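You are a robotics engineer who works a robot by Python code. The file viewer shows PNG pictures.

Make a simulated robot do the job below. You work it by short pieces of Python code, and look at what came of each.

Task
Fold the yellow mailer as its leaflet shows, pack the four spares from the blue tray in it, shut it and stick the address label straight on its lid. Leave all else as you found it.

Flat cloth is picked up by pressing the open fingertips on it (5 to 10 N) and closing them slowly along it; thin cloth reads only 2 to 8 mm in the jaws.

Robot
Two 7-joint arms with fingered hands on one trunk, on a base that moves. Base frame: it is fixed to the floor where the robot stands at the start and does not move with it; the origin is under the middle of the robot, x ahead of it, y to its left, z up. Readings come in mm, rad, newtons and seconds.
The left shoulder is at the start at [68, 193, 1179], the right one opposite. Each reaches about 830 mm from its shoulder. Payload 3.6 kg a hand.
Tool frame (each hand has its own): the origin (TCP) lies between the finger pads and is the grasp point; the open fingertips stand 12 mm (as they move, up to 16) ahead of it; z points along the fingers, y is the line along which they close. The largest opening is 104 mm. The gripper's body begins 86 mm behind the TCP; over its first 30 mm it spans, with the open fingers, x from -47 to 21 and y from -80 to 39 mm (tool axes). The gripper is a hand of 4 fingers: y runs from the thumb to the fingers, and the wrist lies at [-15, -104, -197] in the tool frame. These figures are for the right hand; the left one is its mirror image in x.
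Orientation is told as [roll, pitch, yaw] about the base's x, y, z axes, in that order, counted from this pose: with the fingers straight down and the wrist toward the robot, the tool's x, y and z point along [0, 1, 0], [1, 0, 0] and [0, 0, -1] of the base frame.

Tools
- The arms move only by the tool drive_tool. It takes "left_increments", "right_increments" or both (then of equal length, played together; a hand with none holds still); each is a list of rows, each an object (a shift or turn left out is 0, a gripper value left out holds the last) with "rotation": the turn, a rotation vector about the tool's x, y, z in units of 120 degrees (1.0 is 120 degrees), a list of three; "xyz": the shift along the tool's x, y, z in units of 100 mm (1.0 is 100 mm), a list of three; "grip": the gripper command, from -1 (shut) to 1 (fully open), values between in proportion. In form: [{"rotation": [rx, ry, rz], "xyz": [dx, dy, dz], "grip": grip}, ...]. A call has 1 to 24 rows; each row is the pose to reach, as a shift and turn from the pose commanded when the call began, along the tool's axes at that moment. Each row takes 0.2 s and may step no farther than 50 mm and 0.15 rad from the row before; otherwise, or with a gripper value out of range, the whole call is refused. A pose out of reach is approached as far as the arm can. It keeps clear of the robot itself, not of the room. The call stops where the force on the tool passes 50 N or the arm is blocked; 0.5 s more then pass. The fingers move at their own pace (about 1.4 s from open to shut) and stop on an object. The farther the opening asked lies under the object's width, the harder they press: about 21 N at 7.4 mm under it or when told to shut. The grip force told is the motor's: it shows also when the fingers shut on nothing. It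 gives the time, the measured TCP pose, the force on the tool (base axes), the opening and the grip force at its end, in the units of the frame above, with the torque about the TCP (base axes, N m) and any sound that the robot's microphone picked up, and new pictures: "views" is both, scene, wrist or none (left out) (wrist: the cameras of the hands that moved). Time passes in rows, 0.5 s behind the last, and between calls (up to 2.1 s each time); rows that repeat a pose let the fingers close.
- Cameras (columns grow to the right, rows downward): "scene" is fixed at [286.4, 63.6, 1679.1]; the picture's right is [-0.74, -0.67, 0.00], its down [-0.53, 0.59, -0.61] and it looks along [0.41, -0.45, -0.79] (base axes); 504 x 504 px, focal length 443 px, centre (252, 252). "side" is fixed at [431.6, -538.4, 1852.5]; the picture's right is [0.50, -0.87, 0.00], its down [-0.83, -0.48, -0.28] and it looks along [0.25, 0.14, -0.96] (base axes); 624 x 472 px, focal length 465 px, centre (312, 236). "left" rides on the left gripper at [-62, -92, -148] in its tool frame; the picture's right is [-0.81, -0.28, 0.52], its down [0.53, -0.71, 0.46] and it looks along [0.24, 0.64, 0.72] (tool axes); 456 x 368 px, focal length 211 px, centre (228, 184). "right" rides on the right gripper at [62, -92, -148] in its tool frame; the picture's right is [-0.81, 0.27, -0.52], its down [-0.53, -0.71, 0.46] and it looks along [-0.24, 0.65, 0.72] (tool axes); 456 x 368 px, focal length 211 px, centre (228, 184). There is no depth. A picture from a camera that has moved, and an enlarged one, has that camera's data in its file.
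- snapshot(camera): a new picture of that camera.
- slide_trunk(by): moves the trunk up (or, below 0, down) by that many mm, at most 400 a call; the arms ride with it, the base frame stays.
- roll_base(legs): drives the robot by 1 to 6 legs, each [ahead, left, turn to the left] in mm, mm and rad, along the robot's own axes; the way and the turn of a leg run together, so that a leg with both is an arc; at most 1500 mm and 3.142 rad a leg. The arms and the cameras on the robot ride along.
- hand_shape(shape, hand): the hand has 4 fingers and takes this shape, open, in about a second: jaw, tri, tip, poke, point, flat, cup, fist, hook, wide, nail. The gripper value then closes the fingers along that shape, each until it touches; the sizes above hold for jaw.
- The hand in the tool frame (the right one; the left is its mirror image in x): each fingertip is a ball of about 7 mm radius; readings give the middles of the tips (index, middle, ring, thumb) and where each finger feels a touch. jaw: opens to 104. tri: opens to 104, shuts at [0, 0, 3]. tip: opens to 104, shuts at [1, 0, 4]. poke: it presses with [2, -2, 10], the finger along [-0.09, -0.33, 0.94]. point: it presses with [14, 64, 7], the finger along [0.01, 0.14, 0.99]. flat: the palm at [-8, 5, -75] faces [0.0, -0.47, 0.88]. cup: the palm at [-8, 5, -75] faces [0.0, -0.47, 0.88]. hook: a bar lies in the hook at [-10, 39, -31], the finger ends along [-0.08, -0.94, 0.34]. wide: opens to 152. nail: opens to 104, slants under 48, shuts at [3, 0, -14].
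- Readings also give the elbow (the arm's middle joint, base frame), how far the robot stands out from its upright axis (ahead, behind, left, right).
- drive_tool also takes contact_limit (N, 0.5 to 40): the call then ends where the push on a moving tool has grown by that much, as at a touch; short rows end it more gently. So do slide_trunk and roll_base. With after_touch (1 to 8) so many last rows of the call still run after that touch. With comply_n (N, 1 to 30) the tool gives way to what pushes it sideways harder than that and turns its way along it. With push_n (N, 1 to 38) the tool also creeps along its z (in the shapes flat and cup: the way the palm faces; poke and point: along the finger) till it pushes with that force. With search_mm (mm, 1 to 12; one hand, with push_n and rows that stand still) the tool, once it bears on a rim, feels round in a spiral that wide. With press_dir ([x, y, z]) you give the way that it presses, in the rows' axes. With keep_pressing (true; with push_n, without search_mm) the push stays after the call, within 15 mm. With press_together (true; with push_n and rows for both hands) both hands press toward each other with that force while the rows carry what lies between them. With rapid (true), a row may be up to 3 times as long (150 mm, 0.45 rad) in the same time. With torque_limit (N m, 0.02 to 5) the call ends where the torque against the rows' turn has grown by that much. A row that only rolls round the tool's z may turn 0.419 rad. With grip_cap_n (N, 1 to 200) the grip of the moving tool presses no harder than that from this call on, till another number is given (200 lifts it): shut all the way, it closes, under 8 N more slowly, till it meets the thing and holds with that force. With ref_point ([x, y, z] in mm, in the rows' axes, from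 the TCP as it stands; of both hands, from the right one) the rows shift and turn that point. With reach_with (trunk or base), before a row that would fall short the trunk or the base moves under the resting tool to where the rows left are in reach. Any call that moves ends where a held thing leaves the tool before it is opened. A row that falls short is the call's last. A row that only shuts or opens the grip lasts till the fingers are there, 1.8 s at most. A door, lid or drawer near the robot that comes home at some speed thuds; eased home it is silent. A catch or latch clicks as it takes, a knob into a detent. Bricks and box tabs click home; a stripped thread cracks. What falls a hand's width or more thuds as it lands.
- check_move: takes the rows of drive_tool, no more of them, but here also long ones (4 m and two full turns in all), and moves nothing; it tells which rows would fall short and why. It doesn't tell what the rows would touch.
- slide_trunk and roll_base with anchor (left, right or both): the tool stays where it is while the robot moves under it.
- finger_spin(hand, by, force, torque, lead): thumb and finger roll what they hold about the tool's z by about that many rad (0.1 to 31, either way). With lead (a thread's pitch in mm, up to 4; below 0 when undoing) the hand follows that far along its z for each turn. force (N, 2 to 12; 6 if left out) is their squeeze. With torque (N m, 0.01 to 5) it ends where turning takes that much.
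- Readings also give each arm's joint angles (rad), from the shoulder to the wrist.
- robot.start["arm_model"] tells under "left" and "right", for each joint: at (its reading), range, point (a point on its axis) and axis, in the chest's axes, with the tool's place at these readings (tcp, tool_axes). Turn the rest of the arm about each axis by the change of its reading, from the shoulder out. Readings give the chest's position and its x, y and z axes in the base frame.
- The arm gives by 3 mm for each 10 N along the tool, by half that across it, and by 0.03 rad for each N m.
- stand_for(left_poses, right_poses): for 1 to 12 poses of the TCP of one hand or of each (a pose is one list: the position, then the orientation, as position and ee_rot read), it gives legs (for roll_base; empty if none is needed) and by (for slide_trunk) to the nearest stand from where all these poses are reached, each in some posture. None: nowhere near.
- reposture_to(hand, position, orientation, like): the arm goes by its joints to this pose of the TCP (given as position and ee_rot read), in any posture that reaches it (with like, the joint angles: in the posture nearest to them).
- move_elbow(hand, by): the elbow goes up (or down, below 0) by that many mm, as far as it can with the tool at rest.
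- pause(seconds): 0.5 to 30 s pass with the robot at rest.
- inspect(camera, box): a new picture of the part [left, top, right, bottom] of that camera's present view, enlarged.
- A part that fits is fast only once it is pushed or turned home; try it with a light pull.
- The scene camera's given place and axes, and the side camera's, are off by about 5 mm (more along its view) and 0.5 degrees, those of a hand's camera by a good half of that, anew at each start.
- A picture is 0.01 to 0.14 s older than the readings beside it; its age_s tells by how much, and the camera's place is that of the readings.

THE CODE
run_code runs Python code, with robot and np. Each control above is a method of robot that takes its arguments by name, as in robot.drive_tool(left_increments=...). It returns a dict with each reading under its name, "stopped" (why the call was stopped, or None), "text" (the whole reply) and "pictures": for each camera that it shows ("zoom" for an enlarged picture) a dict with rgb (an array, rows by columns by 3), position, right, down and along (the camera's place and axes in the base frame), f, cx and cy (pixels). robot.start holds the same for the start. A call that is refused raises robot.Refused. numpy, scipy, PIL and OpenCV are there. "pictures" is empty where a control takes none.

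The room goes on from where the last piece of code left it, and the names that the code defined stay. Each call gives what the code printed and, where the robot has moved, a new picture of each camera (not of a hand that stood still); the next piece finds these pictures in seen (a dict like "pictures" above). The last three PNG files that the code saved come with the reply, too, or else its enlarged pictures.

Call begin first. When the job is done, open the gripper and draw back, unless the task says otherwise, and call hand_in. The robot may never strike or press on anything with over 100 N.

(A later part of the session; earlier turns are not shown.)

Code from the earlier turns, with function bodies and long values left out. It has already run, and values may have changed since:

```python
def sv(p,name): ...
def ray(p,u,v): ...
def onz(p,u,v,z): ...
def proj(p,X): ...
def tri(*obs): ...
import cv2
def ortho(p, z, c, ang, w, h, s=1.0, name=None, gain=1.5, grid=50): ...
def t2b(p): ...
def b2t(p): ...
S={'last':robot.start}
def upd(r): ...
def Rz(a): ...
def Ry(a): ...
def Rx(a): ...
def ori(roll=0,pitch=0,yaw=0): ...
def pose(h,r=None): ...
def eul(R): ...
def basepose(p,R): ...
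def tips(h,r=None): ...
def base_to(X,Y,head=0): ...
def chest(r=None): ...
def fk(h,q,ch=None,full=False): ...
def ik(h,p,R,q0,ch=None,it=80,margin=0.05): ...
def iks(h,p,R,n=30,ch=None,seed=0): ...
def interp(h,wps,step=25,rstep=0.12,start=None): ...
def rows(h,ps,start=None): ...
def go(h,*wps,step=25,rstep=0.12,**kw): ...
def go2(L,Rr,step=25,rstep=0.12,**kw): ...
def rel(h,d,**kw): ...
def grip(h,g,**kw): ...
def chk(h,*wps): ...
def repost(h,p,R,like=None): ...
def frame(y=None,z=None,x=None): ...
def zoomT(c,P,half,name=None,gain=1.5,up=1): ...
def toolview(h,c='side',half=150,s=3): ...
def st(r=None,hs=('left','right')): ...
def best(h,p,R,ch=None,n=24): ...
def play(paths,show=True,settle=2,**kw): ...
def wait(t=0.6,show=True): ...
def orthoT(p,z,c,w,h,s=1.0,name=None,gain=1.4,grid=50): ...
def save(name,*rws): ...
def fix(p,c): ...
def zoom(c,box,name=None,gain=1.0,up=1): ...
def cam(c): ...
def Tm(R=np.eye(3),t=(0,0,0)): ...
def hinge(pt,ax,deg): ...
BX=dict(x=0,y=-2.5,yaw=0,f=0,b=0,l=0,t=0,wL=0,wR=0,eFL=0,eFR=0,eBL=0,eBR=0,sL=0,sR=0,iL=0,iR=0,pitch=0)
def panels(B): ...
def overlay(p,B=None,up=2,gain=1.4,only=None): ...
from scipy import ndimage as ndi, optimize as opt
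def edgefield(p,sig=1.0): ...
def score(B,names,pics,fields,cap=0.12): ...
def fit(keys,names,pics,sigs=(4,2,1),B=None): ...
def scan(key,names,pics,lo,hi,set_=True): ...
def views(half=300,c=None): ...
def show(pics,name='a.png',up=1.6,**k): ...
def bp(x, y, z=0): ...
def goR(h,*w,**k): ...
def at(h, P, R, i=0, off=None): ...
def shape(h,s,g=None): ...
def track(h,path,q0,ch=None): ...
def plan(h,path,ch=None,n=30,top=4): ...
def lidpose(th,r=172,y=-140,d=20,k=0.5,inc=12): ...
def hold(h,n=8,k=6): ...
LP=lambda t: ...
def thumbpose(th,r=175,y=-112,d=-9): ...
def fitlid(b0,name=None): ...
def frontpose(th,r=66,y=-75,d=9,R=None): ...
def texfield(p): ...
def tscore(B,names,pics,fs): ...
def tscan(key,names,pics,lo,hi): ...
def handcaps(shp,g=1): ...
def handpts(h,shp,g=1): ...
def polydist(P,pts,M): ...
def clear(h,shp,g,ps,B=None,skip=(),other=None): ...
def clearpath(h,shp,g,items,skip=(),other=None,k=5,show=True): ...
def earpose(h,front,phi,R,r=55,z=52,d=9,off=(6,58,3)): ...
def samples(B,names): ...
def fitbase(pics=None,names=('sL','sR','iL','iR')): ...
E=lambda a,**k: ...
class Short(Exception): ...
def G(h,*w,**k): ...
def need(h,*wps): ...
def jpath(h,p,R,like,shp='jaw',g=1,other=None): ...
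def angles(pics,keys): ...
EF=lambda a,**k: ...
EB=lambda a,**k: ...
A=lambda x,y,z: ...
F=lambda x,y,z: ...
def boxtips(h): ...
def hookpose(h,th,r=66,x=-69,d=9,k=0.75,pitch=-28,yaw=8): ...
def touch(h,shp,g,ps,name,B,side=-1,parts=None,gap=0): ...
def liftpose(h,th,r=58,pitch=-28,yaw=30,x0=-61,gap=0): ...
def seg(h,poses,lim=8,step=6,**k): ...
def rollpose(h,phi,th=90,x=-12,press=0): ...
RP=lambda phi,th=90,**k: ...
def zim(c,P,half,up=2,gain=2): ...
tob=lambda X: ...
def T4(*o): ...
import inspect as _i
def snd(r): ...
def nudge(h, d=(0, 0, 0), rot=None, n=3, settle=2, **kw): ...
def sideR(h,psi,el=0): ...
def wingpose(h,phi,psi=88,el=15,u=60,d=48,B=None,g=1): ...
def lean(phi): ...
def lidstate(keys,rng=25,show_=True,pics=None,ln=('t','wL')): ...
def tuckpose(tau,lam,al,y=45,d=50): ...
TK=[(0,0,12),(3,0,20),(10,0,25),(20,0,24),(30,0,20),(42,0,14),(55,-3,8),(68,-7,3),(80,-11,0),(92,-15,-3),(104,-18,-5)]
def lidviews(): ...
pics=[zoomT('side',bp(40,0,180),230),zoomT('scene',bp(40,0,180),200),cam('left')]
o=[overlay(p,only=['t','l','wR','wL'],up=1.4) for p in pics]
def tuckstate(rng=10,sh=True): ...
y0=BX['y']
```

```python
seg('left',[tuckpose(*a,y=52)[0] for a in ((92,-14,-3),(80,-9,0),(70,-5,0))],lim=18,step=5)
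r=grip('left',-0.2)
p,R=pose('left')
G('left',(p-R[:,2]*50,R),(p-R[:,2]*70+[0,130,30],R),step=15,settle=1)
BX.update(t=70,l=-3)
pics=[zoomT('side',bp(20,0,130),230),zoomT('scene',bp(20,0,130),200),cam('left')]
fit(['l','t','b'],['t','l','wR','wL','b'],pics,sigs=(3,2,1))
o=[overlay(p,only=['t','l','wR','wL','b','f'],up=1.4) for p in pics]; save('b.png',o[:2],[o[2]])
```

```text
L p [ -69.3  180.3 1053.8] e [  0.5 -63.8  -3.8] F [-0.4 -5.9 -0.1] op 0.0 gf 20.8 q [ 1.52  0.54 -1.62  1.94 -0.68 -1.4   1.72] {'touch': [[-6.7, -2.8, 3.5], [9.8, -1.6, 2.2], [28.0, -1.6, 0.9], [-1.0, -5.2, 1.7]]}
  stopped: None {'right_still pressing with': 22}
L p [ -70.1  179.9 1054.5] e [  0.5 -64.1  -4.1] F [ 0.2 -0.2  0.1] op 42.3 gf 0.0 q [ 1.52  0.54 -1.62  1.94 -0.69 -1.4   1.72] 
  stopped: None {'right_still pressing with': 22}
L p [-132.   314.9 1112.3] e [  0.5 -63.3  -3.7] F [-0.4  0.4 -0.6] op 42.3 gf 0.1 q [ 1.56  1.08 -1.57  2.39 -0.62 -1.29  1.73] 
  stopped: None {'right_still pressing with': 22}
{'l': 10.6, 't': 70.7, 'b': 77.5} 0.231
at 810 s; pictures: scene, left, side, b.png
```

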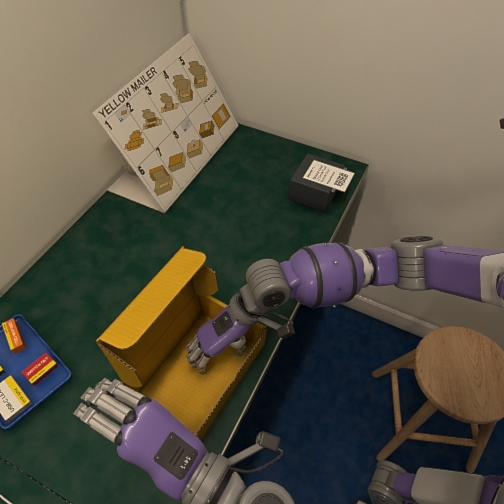

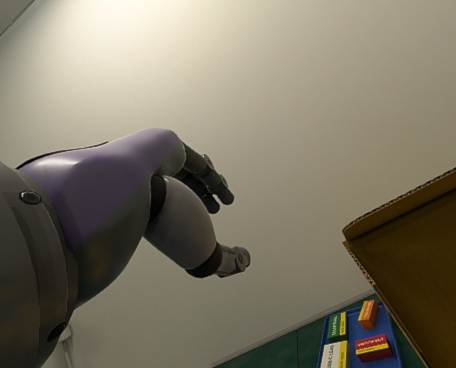

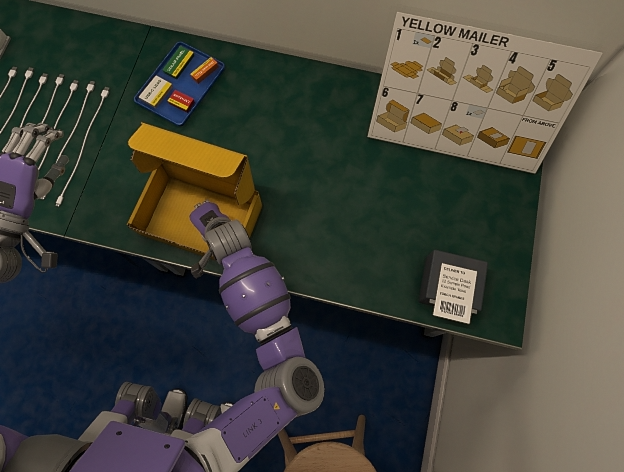

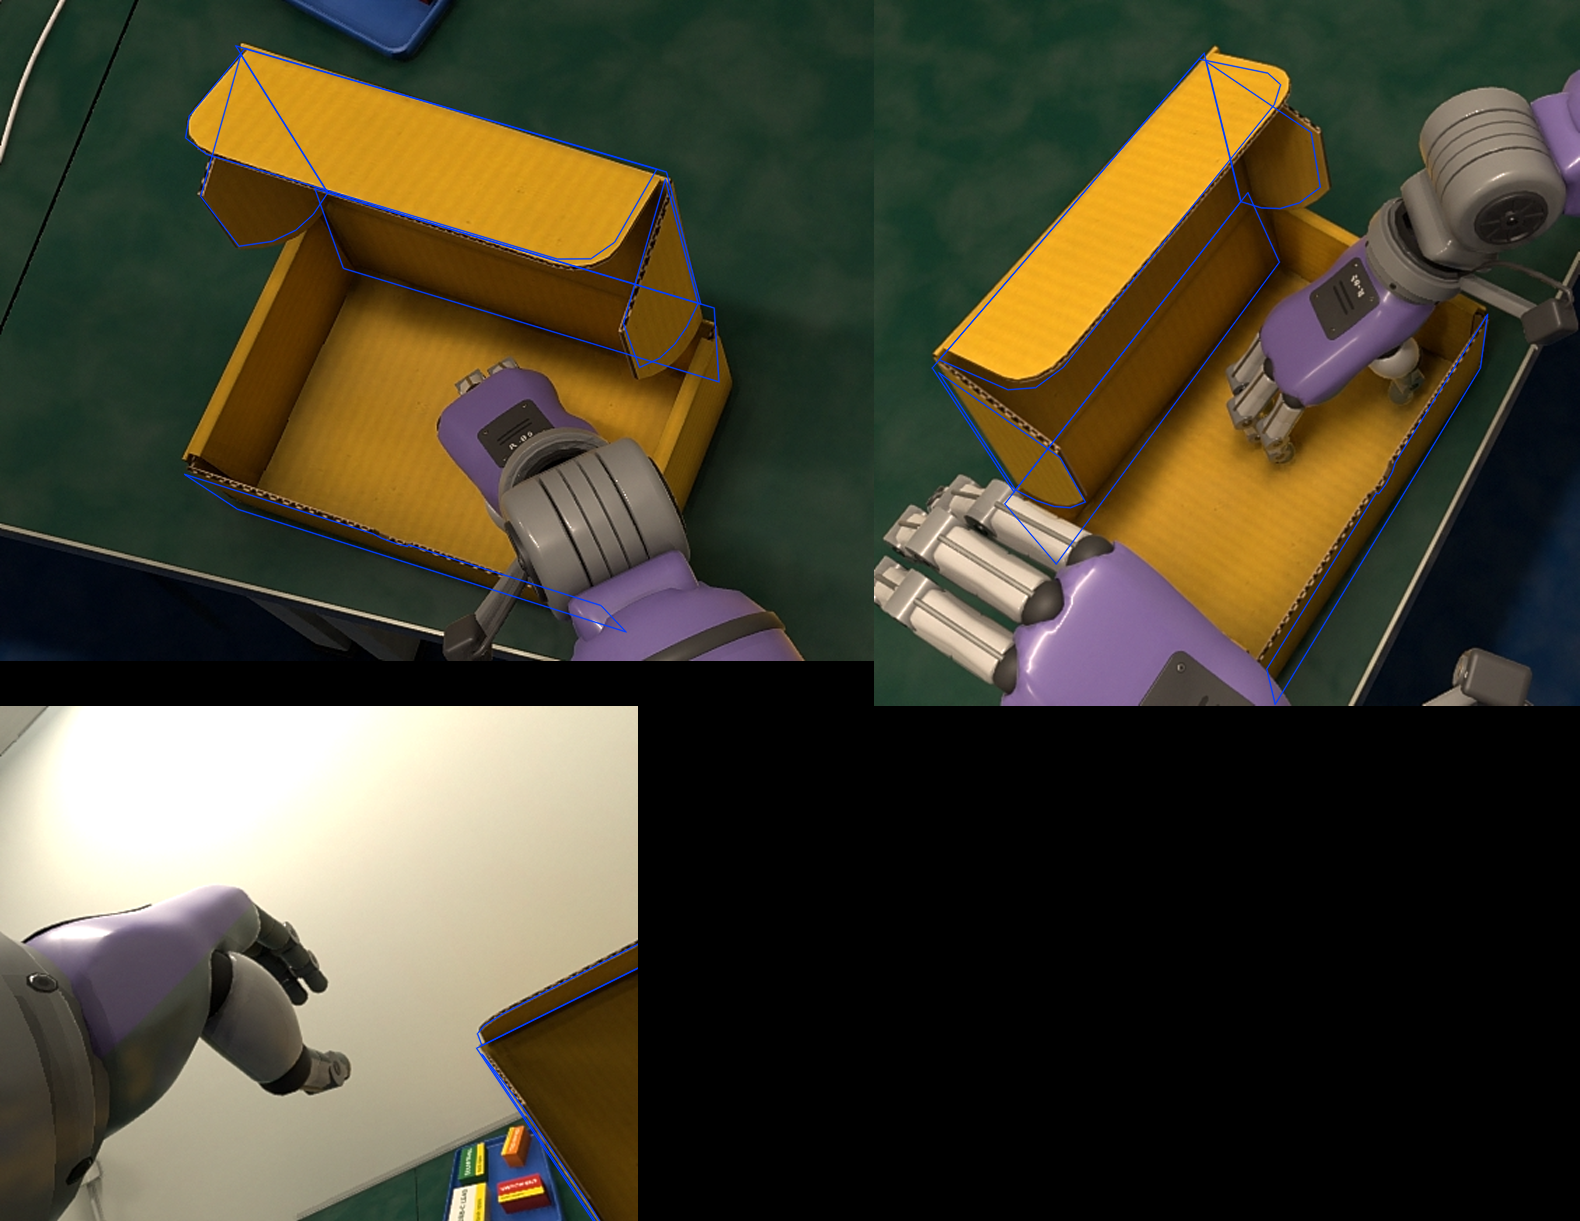

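```python
p,R=pose('right')
G('right',(p+[0,0,14],R),step=7)
G('right',(p+[-5,0,50],R),(p+[-15,0,110],R),(p+[-90,-120,150],R),step=18)
w=(np.array([-60,400,1000.]),ori(0,-15,-10),1)
print(chk('left',w)); G('left',(np.array([-110,380,1080.]),ori(0,-45,-5)),w,settle=1)
pics=views(220,bp(10,0,80)); BX.update(b=87,l=0,y=128,x=-122,yaw=-4)
fit(['x','y','yaw'],['f','base','sL','sR'],pics,sigs=(3,2,1))
fit(['l','t','b'],['t','l','wR','wL','b'],pics,sigs=(2,1))
show(pics,'a.png',up=1.5,only=['t','l','wR','wL','b','f','sL','sR'])
TRC=[225,305,820]
zs=zoomT('side',TRC,170); zl=zoomT('left',TRC,150)
save('b.png',[overlay(zs,only=[],up=1.7,gain=1.5),overlay(zl,only=[],up=2,gain=1.3)])
```

```text
R p [-150.6   88.4  816.9] e [-0.1 -0.3 51.5] F [ 0.1  0.4 -0. ] op 68.6 gf 0.1 q [ 1.01  0.56 -0.84  1.65  0.91 -1.04 -0.18] 
R p [-235.3  -31.2  963.9] e [-0.7 -0.2 51.6] F [-0.  -0.3  0.1] op 68.6 gf 0.1 q [ 0.91  1.08 -0.51  2.18  1.29 -1.2  -0.1 ] 
every row is in reach
left fingertips at the last pose, as now bent (base frame): [[617.0, 139.0, 1003.0], [615.0, 156.0, 1003.0], [612.0, 173.0, 1007.0], [561.0, 140.0, 989.0]]
L p [-62.8 401.7 998.5] e [ -0.4 -15.   -9.6] F [ 0.2 -0.3  0.8] op 97.9 gf 0.1 q [ 1.97  1.09 -1.74  1.83  0.81 -0.71  0.96] 
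{'x': -120.8, 'y': 131.1, 'yaw': -4.9} 0.359
{'l': 5.9, 't': 71.7, 'b': 81.5} 0.394
at 818 s; pictures: scene, right, left, side, a.png, b.png
```

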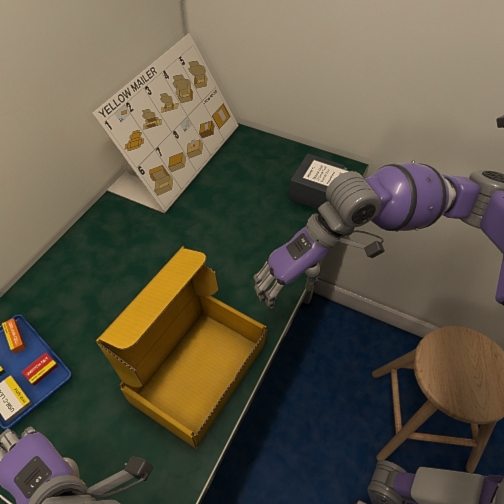

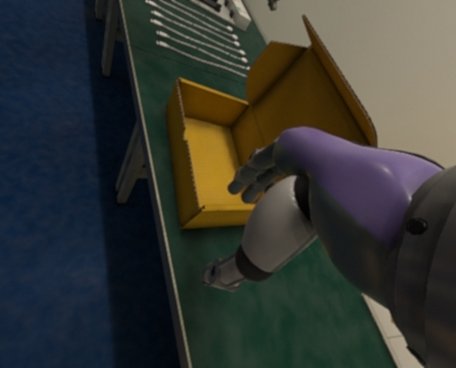

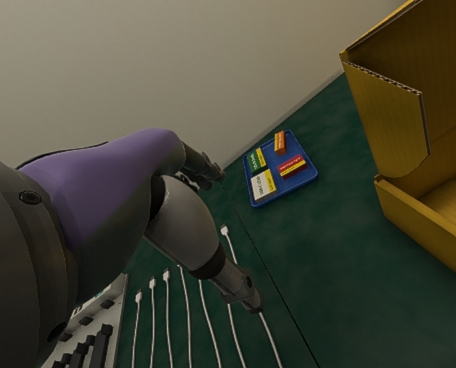

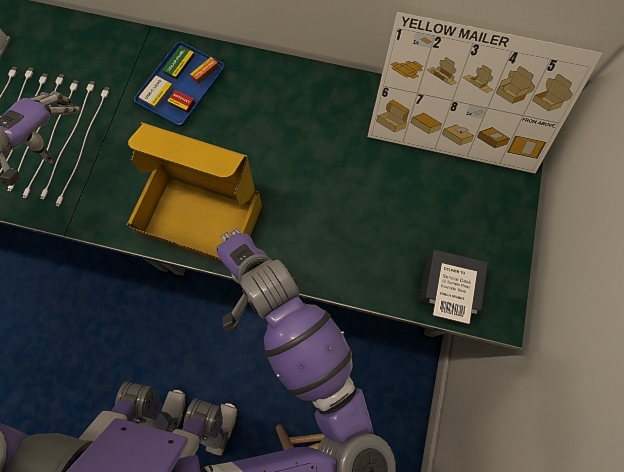

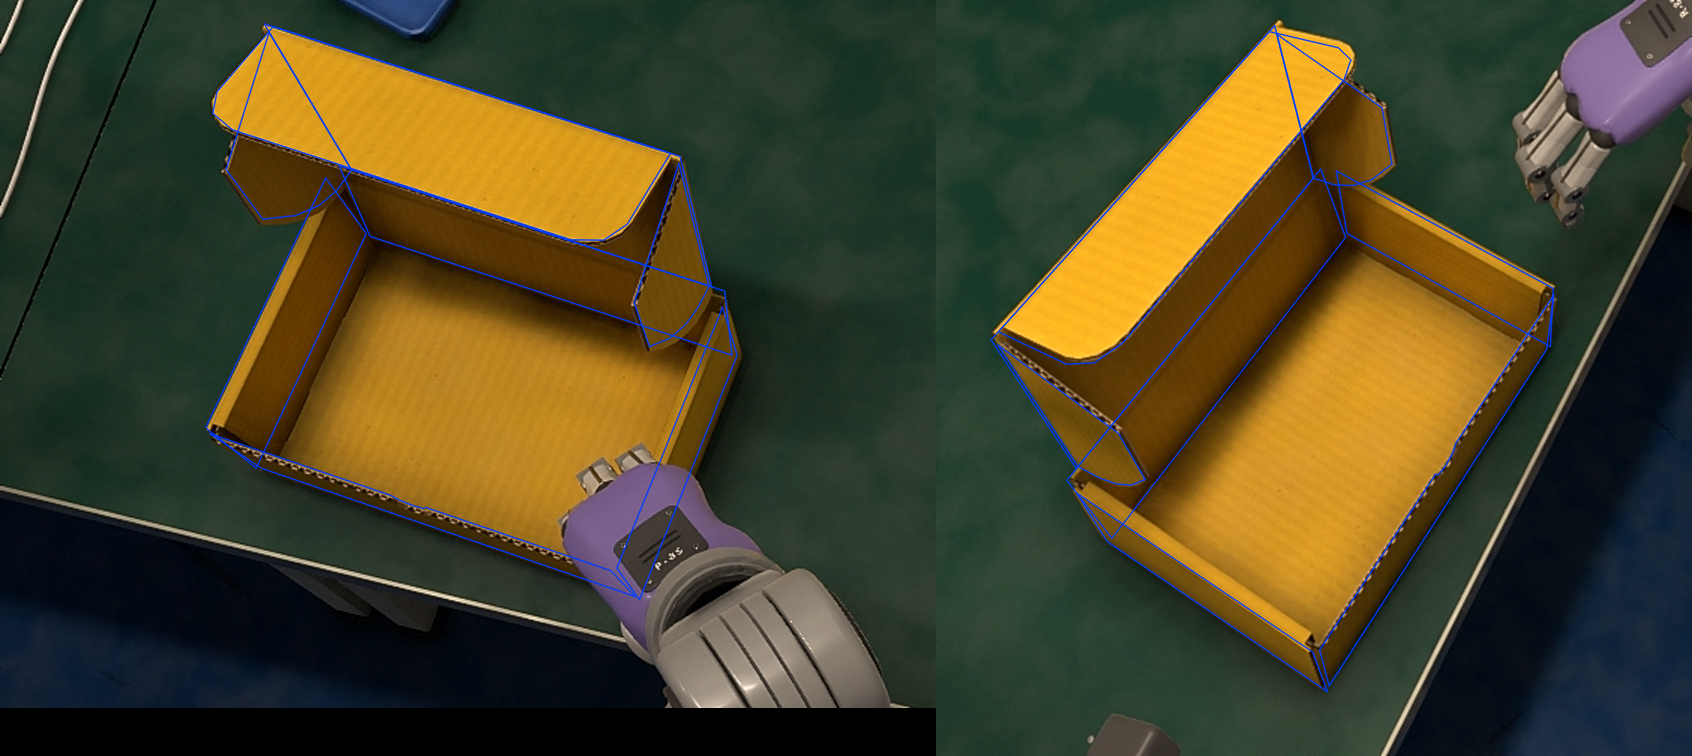

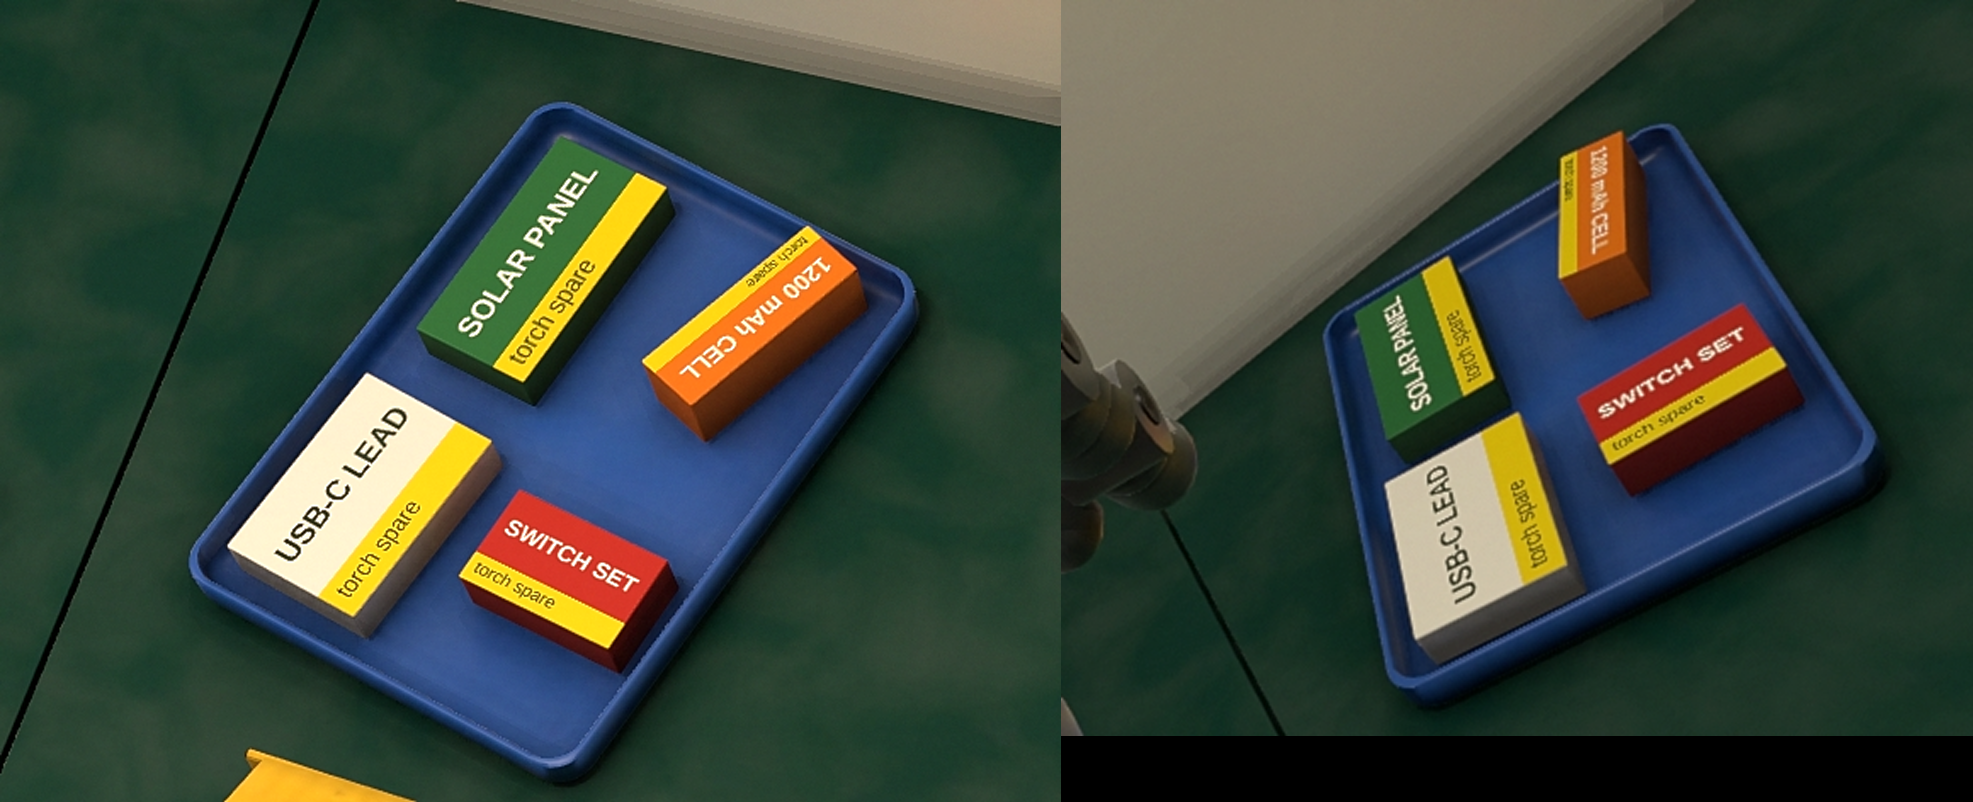

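```python
obs={'green':({'A':(562,138),'B':(667,188),'C':(524,382),'D':(417,328),'c':(535,406),'b':(676,211)},{'A':(1355,309),'B':(1451,257),'C':(1495,379),'D':(1387,442),'c':(1508,408)}),
'orange':({'A':(810,226),'B':(858,267),'C':(693,406),'D':(643,361),'c':(707,442),'b':(866,307)},{'A':(1562,153),'B':(1622,131),'C':(1629,255),'D':(1560,277),'c':(1650,296),'d':(1590,320)}),
'white':({'A':(368,373),'B':(492,440),'C':(355,617),'D':(228,548),'c':(367,639),'b':(502,462)},{'A':(1385,485),'B':(1520,412),'C':(1567,562),'D':(1415,641),'c':(1586,590),'d':(1437,662)}),
'red':({'A':(519,490),'B':(672,559),'C':(612,648),'D':(459,576),'c':(621,673),'b':(680,586)},{'A':(1578,397),'B':(1742,304),'C':(1785,367),'D':(1608,466),'c':(1803,402),'d':(1632,495)})}
def cub(v):
    X,Y,a,L,W,z0,H=v; o={}
    for n,(i,j) in zip('ABCD',((1,1),(1,-1),(-1,-1),(-1,1))):
        q=Rz(a)@[i*L/2,j*W/2,0]+[X,Y,z0]; o[n.lower()]=q; o[n]=q+[0,0,H]
    return o
SP={}
for k,(a,b) in obs.items():
    def f(v):
        o=cub(v); e=[]
        for n,u in a.items(): e+=list(proj(zs,t2b(o[n]))-np.array(u)/1.7)
        for n,u in b.items(): e+=list(proj(zl,t2b(o[n]))-(np.array(u)-[1061,0])/2)
        return e
    r=opt.least_squares(f,[220,300,-10,70,50,803,25]); SP[k]=r.x; print(k,r.x.round(1),np.sqrt(np.mean(r.fun**2)).round(2))
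for a,b in (((555,103),(1325,320)),((915,290),(1665,125)),((560,765),(1875,450)),((190,565),(1400,685))):
    print(b2t(onz(zs,a[0]/1.7,a[1]/1.7,815)) if 0 else '',end='')
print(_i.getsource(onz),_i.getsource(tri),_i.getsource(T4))
```

```text
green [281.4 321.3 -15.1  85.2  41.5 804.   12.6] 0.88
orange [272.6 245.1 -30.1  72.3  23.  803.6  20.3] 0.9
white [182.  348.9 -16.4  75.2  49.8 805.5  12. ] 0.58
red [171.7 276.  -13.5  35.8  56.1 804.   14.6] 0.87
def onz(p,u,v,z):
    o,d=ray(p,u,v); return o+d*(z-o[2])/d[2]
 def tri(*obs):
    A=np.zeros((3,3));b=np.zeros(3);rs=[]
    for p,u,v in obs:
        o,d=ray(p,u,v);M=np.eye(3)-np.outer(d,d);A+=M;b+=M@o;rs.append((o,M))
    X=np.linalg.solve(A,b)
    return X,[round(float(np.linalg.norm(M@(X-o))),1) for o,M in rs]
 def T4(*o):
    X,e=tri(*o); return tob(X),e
at 818 s; pictures: none, as the robot has not moved
```

```python
for a,b in (((553,104),(1328,316)),((912,285),(1670,124)),((556,765),(1876,440)),((192,560),(1396,686))):
    X,e=tri((zs,a[0]/1.7,a[1]/1.7),(zl,(b[0]-1061)/2,b[1]/2)); print(b2t(X).round(1),e)
zs2=zoomT('side',[225,305,812],150)
def orthoR(p,z,c,a,w,h,s,grid=20):
    u,v=np.meshgrid(np.arange(int(w*s)),np.arange(int(h*s)))
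    L=np.stack([h/2-v/s,w/2-u/s,0*u],-1).reshape(-1,3)
    P=L@Rz(a).T+[c[0],c[1],z]; q=proj(p,t2b(P)).reshape(u.shape+(2,)).astype(np.float32)-0.5
    im=cv2.remap(np.asarray(p['rgb']),q[...,0],q[...,1],cv2.INTER_CUBIC); im=np.clip(im*1.6,0,255).astype(np.uint8)
    if grid:
        for g in range(-400,401,grid):
            x=int((w/2-g)*s); y=int((h/2-g)*s)
            if 0<=x<im.shape[1]: cv2.line(im,(x,0),(x,12),(255,255,255),1); cv2.putText(im,str(g),(x-10,24),0,0.4,(255,255,255),1)
            if 0<=y<im.shape[0]: cv2.line(im,(0,y),(12,y),(255,255,255),1); cv2.putText(im,str(g),(14,y+4),0,0.4,(255,255,255),1)
    return im
save('a.png',[orthoR(zs2,816,(222,302),-15.5,200,260,4),orthoR(zl,816,(222,302),-15.5,200,260,4)])
```

```text
[340.2 338.5 816. ] [0.8, 0.8]
[302.2 200.9 812.5] [1.5, 1.5]
[103.6 255.8 818.7] [0.0, 0.0]
[148.7 396.5 811.8] [0.2, 0.2]
at 818 s; pictures: a.png
```

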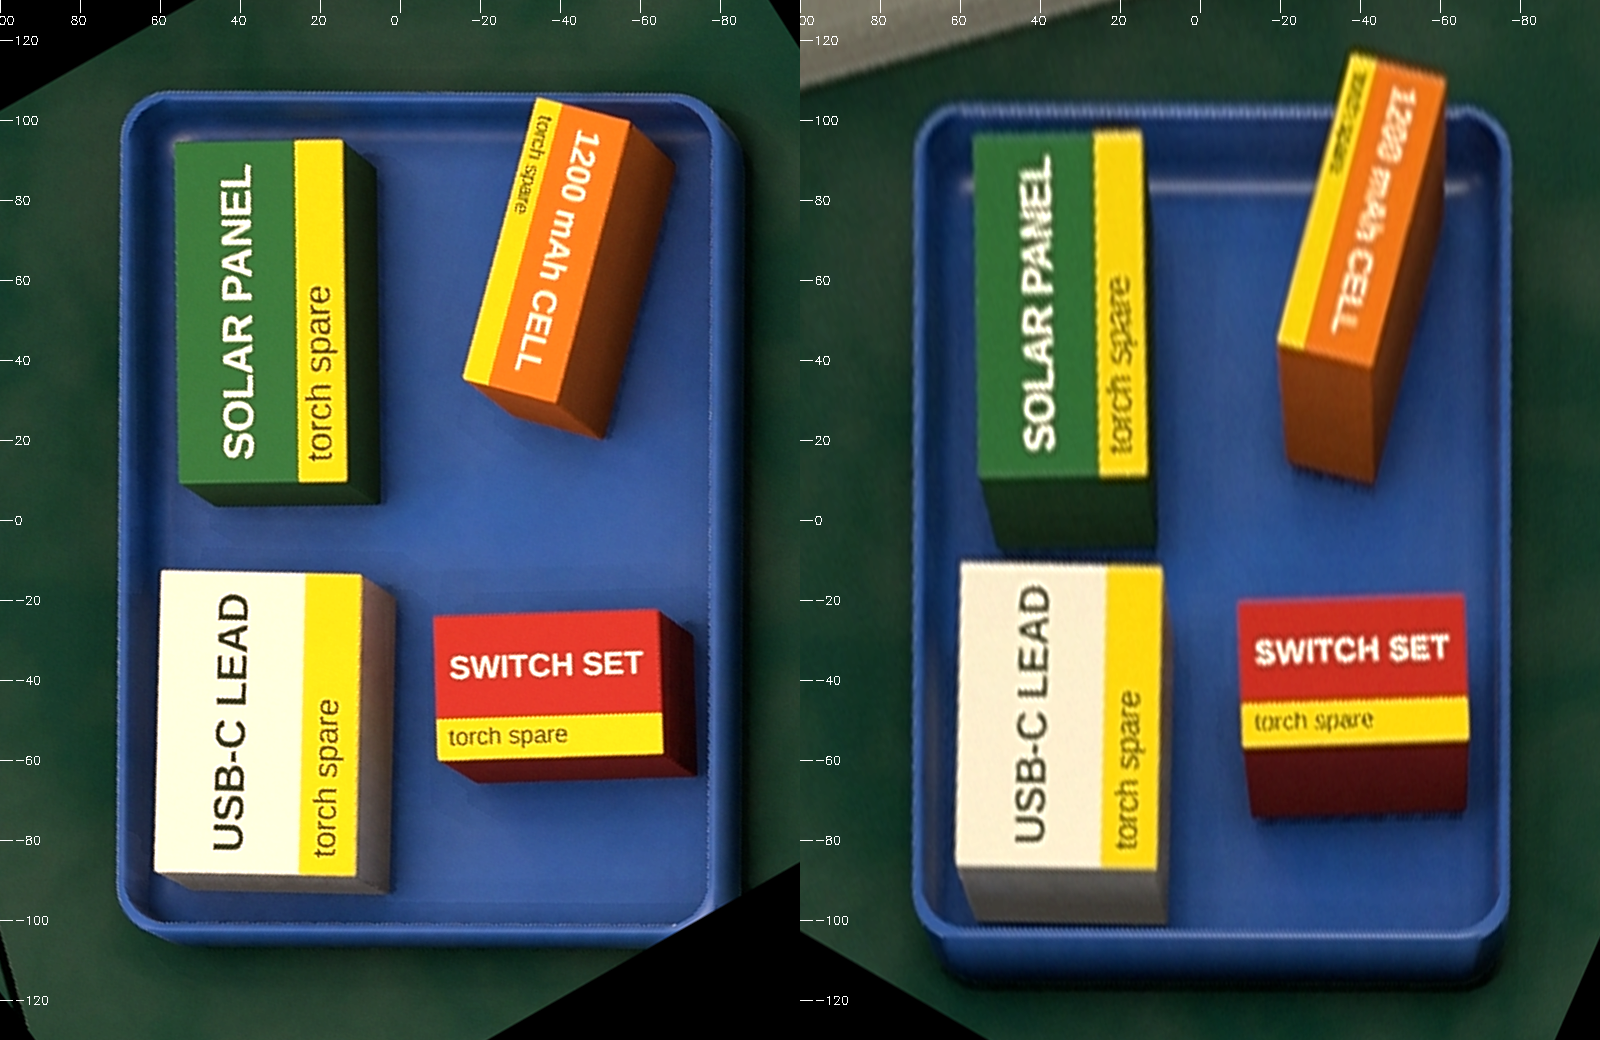

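```python
def sf(L=None,Rr=None):
    kw={}
    if L: kw['left_poses']=[basepose(np.array(p,float),R) for p,R in L]
    if Rr: kw['right_poses']=[basepose(np.array(p,float),R) for p,R in Rr]
    r=robot.stand_for(**kw); print(r['text']); return r
PK=[((281,321,813),ori(0,0,-15)),((272,245,815),ori(0,0,-30)),((172,276,813),ori(0,0,-13)),((281,321,930),ori(0,0,-15))]
sf(PK)
sf(PK+[((-120,130,815),ori(0,0,-5)),((-120,60,815),ori(0,0,-5)),((-130,130,950),ori(0,0,-5))])
sf([((281,321,820),ori(0,-30,-15)),((172,276,813),ori(0,0,-13)),((220,300,813),ori(0,0,-15))])
print(S['last']['stands out'],S['last']['trunk travel left (down, up)'],chest())
```

```text
legs: [[300.0, 0.0, 0.0]]
by: -100.0
legs: [[225.0, 150.0, 0.0], [0.0, 0.0, -0.524]]
by: -100.0
legs: [[225.0, 0.0, 0.0]]
by: -200.0
[674.0, 260.0, 525.0, 539.0] [-449.0, 87.0] (array([-623.42,  158.3 , 1225.8 ]), array([[ 0.92, -0.  ,  0.4 ],
       [ 0.  ,  1.  ,  0.  ],
       [-0.4 ,  0.  ,  0.92]]))
at 818 s; pictures: scene, side
```

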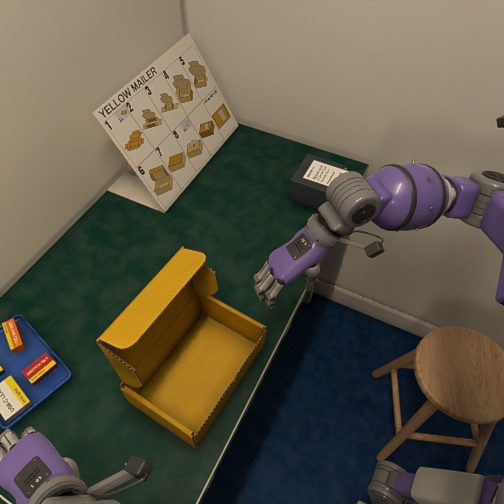

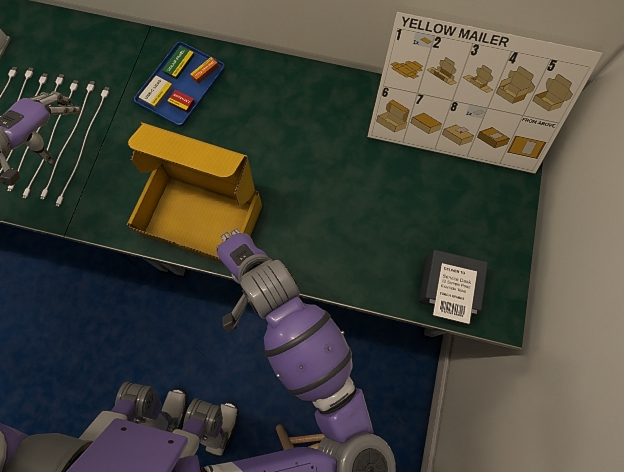

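```python
za=zoom('side',[60,230,320,430]); zb=zoom('right',[0,0,230,300])
save('a.png',[overlay(za,only=[],up=1.6,gain=3),overlay(zb,only=[],up=2,gain=3)])
print(za['rgb'].shape,zb['rgb'].shape)
```

```text
(472, 624, 3) (368, 456, 3)
at 818 s; pictures: a.png
```

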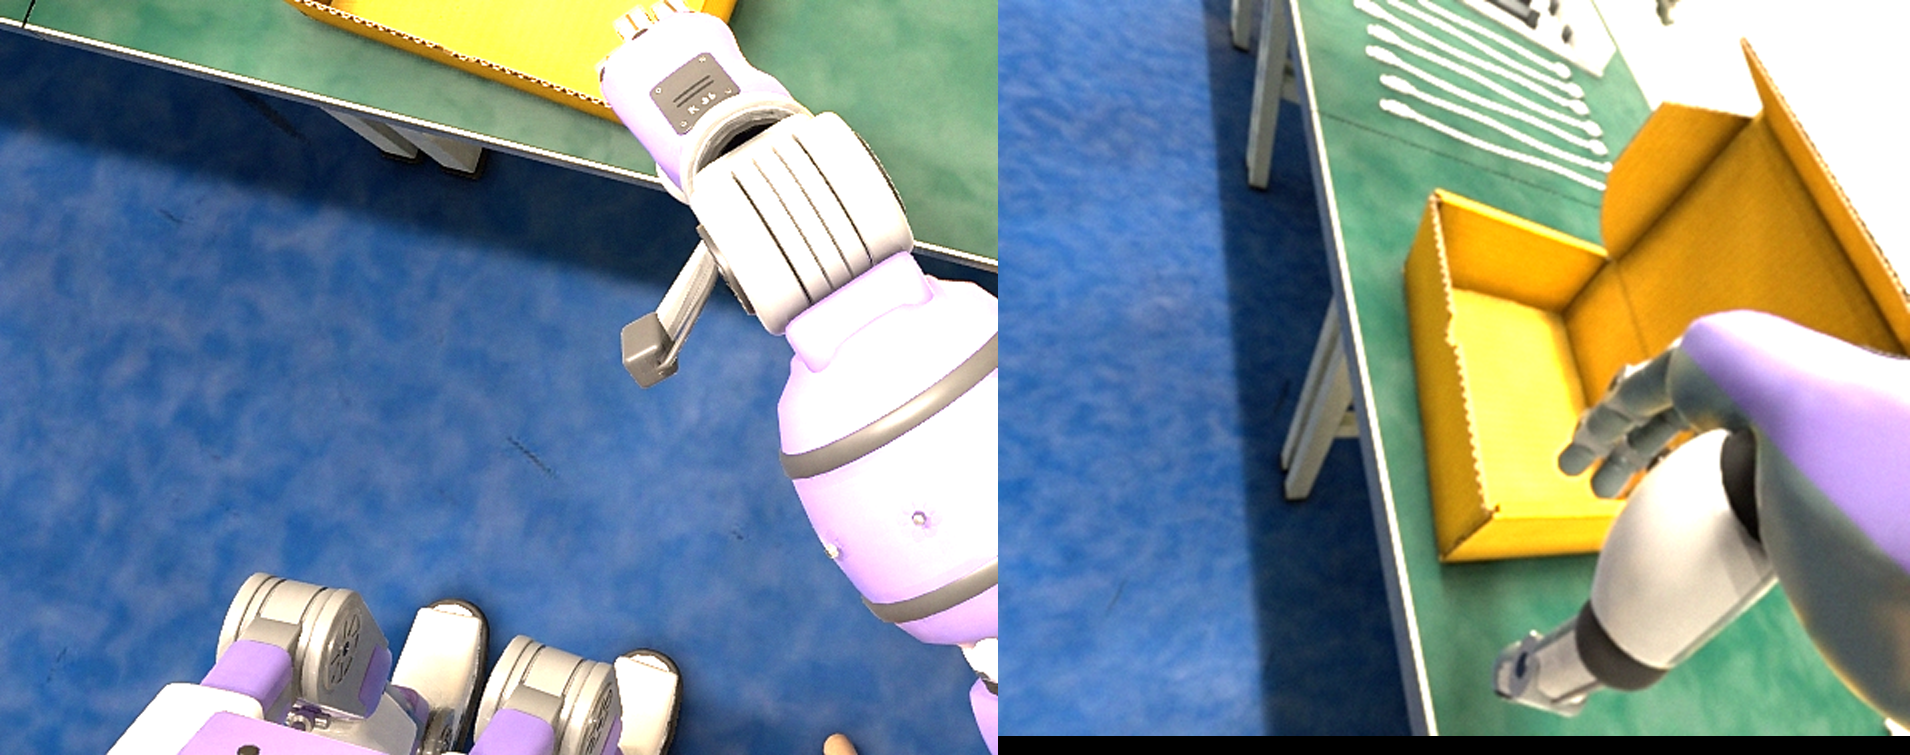

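```python
for n,u,v,z in (('toeL',455,602,20),('toeR',652,652,20),('kneeL',300,580,450),('kneeL2',300,580,520),('kneeR',565,648,450),('leg1',475,180,0),('leg1b',445,172,0),('leg2',412,165,0),('leg2b',385,157,0)):
    print(n,b2t(onz(za,u/1.6,v/1.6,z)).round())
```

```text
toeL [-578.  260.   20.]
toeR [-575.   55.   20.]
kneeL [-550.  270.  450.]
kneeL2 [-542.  246.  520.]
kneeR [-547.   57.  450.]
leg1 [-164.  384.    0.]
leg1b [-164.  418.    0.]
leg2 [-165.  455.    0.]
leg2b [-164.  486.    0.]
at 818 s; pictures: none, as the robot has not moved
```

```python
wR=(np.array([-380,-230,1090.]),ori(0,-20,20))
wL=(np.array([-170,420,1090.]),ori(0,-15,-10))
print(chk('right',wR)); print(chk('left',wL))
go2([wL],[wR],step=25)
r=base_to(-470,170)
r=upd(robot.slide_trunk(by=-110)); st(r); print(chest(),r['stands out'])
```

```text
every row is in reach
right fingertips at the last pose, as now bent (base frame): [[478.0, -524.0, 1100.0], [488.0, -538.0, 1100.0], [497.0, -551.0, 1104.0], [418.0, -574.0, 1073.0]]
every row is in reach
left fingertips at the last pose, as now bent (base frame): [[537.0, 130.0, 1103.0], [537.0, 148.0, 1103.0], [534.0, 164.0, 1107.0], [424.0, 126.0, 1074.0]]
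L p [-169.7  421.8 1089.2] e [  0.1 -15.  -10.1] F [-0.4  0.1  0. ] op 97.9 gf 0.1 q [ 2.13  1.42 -1.61  2.25  1.02 -0.95  0.84] 
R p [-382.9 -228.7 1089. ] e [  0.2 -20.2  20.1] F [-0.2 -0.2  0.4] op 68.5 gf 0.0 q [ 1.7   2.44 -1.43  2.39  2.37 -0.54 -0.83] 
base [-467.82  172.32    0.  ] -0.28743531098085406 None
L p [ 26.1 429.4 982.1] e [  0.2 -15.1 -10.3] F [-0.2 -0.4  0.4] op 97.9 gf 0.1 q [ 1.48  1.44 -0.73  2.33  1.04 -1.08  0.79] 
R p [-190.6 -218.4  979.4] e [  0.1 -20.3  19.7] F [-0.2 -0.1 -0.4] op 68.5 gf 0.1 q [ 2.05  2.52 -1.46  2.41  2.26 -0.71 -0.74] 
(array([-403.47,  169.19, 1116.3 ]), array([[ 0.85,  0.  ,  0.53],
       [-0.  ,  1.  , -0.  ],
       [-0.53,  0.  ,  0.85]])) [566.0, 276.0, 569.0, 535.0]
at 825 s; pictures: scene, right, left, side
```

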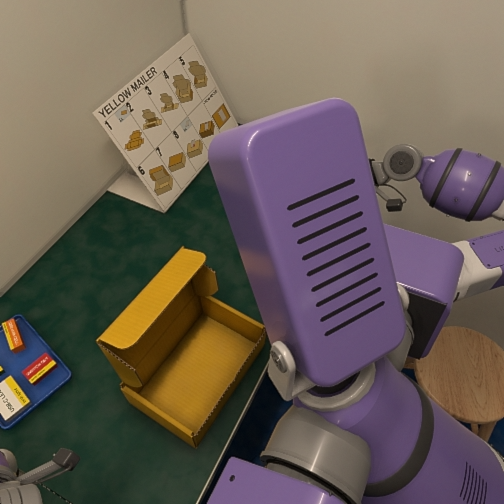

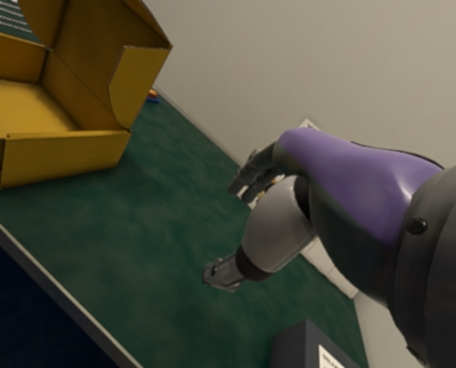

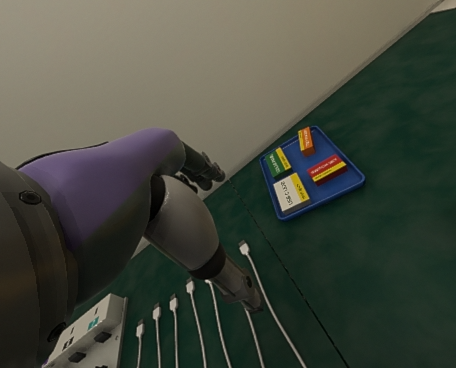

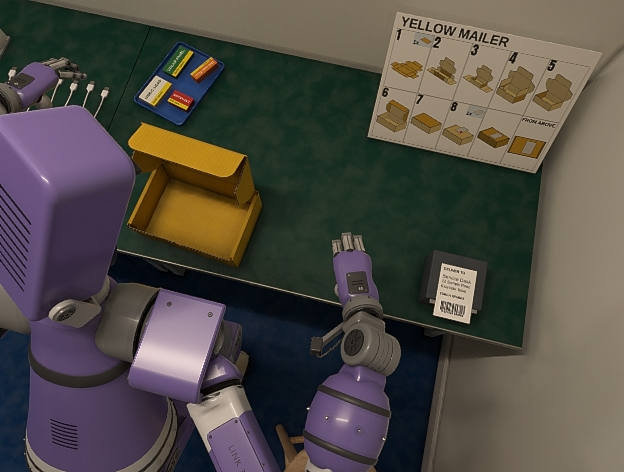

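```python
def chA(dx,dy=0,dz=0):
    c,A=chest(); return (c+[dx,dy,dz],A)
for dx in (0,60,100):
    print('dx',dx)
    for n,ps in (('red',((172,276,812),ori(0,0,-13.5))),('white',((190,345,812),ori(0,0,-16))),('green',((270,315,812),ori(0,0,-15))),('orangeX',((272,245,813),ori(0,0,-120)@Ry(0))),('drag',((281,321,822),ori(0,-30,-15)))):
        o=[a for a in iks('left',np.array(ps[0],float),ps[1],n=10,ch=chA(dx)) if a[1][0]>-0.3]
        print('  ',n,(round(o[0][0],2),o[0][1],o[0][2].round()) if o else None)
print(chk('left',((172,290,900),ori(0,0,-13.5)),((172,276,812),ori(0,0,-13.5))))
```

```text
dx 0
   red (0.56, array([ 1.76,  0.62, -1.31,  1.54, -2.3 ,  1.09, -2.4 ]), array([-132.,  519., 1012.]))
   white (0.25, array([ 1.59,  0.67, -1.01,  1.44, -2.25,  1.09, -2.75]), array([-155.,  535.,  985.]))
   green (0.12, array([ 1.88,  0.41, -1.37,  0.89, -1.97,  0.87, -2.88]), array([ -96.,  459., 1037.]))
   orangeX None
   drag (0.2, array([ 1.38,  0.5 , -0.76,  1.28, -2.66,  0.55, -2.75]), array([-165.,  494.,  927.]))
dx 60
   red (0.41, array([ 1.51,  0.68, -1.06,  1.82, -2.45,  1.28, -2.37]), array([-107.,  537.,  967.]))
   white (0.39, array([ 1.47,  0.8 , -0.95,  1.74, -2.31,  1.17, -2.61]), array([-131.,  568.,  974.]))
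   green (0.31, array([ 1.68,  0.58, -1.11,  1.33, -2.25,  1.07, -2.7 ]), array([-73., 510., 995.]))
   orangeX None
   drag (0.11, array([ 1.09,  0.46, -0.45,  1.6 , -2.75,  0.74, -2.88]), array([-159.,  490.,  873.]))
dx 100
   red (0.37, array([ 1.45,  0.74, -1.05,  1.99, -2.49,  1.34, -2.3 ]), array([-84., 553., 961.]))
   white (0.47, array([ 1.38,  0.87, -0.91,  1.92, -2.35,  1.21, -2.54]), array([-114.,  586.,  969.]))
   green (0.41, array([ 1.6 ,  0.67, -1.08,  1.55, -2.31,  1.13, -2.59]), array([-54., 535., 986.]))
   orangeX None
   drag (0.07, array([ 0.96,  0.47, -0.38,  1.78, -2.79,  0.81, -2.88]), array([-152.,  494.,  855.]))
every row is in reach
left fingertips at the last pose, as now bent (base frame): [[904.0, 79.0, 807.0], [905.0, 97.0, 806.0], [904.0, 114.0, 810.0], [787.0, 82.0, 808.0]]
at 825 s; pictures: scene, side
```

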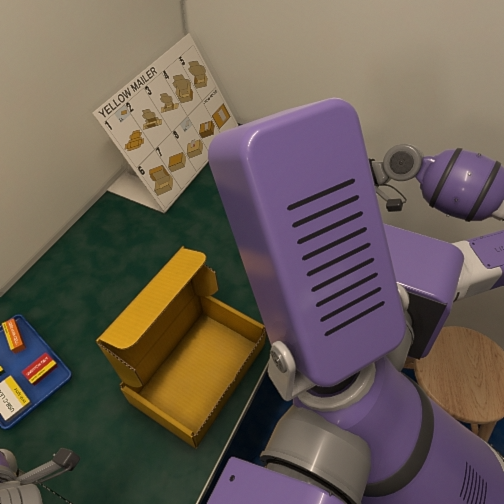

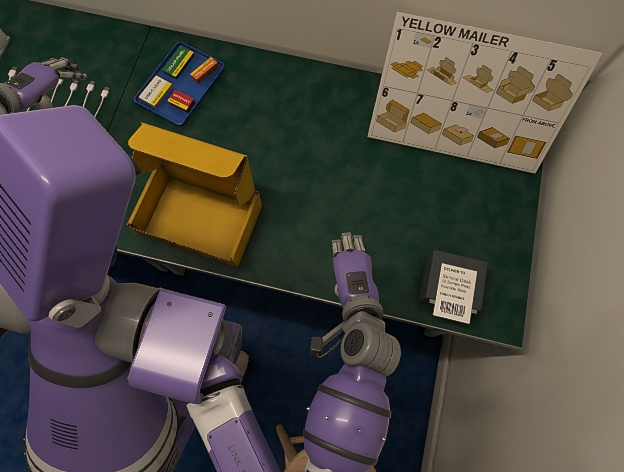

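```python
def ovc(p,keys=None,up=2,gain=1.5):
    im=overlay(p,only=[],up=up,gain=gain)
    for k,v in SP.items():
        if keys and k not in keys: continue
        o=cub(v)
        for s in ('ABCD','abcd'):
            q=(proj(p,t2b(np.array([o[n] for n in s])))*up-0.5)*16
            cv2.polylines(im,[q.astype(np.int32)],True,(0,255,255) if s=='ABCD' else (255,0,255),1,cv2.LINE_AA,4)
    return im
def gp(k,z,dx=0,dy=-5,dyaw=0):
    X,Y,a=SP[k][:3]; return (np.array([X,Y,z])+Rz(a)@[dx,dy,0],ori(0,0,a+dyaw))
g0=gp('red',850)
G('left',(g0[0]+[-30,40,70],g0[1],0.2),(g0[0],g0[1],0.15),settle=2)
print(S['last']['left_elbow'])
save('a.png',[ovc(zoomT('left',[180,290,815],110)),ovc(zoomT('side',[200,300,830],150),up=1.5)])
```

```text
L p [171.2 269.8 850. ] e [ -0.2  -0.1 -13.5] F [ 0.3 -0.2 -0.4] op 59.9 gf 0.0 q [ 1.63  0.55 -1.    1.57  0.77 -1.29  0.61] 
[490.6, 219.8, 986.4]
at 828 s; pictures: scene, left, side, a.png
```

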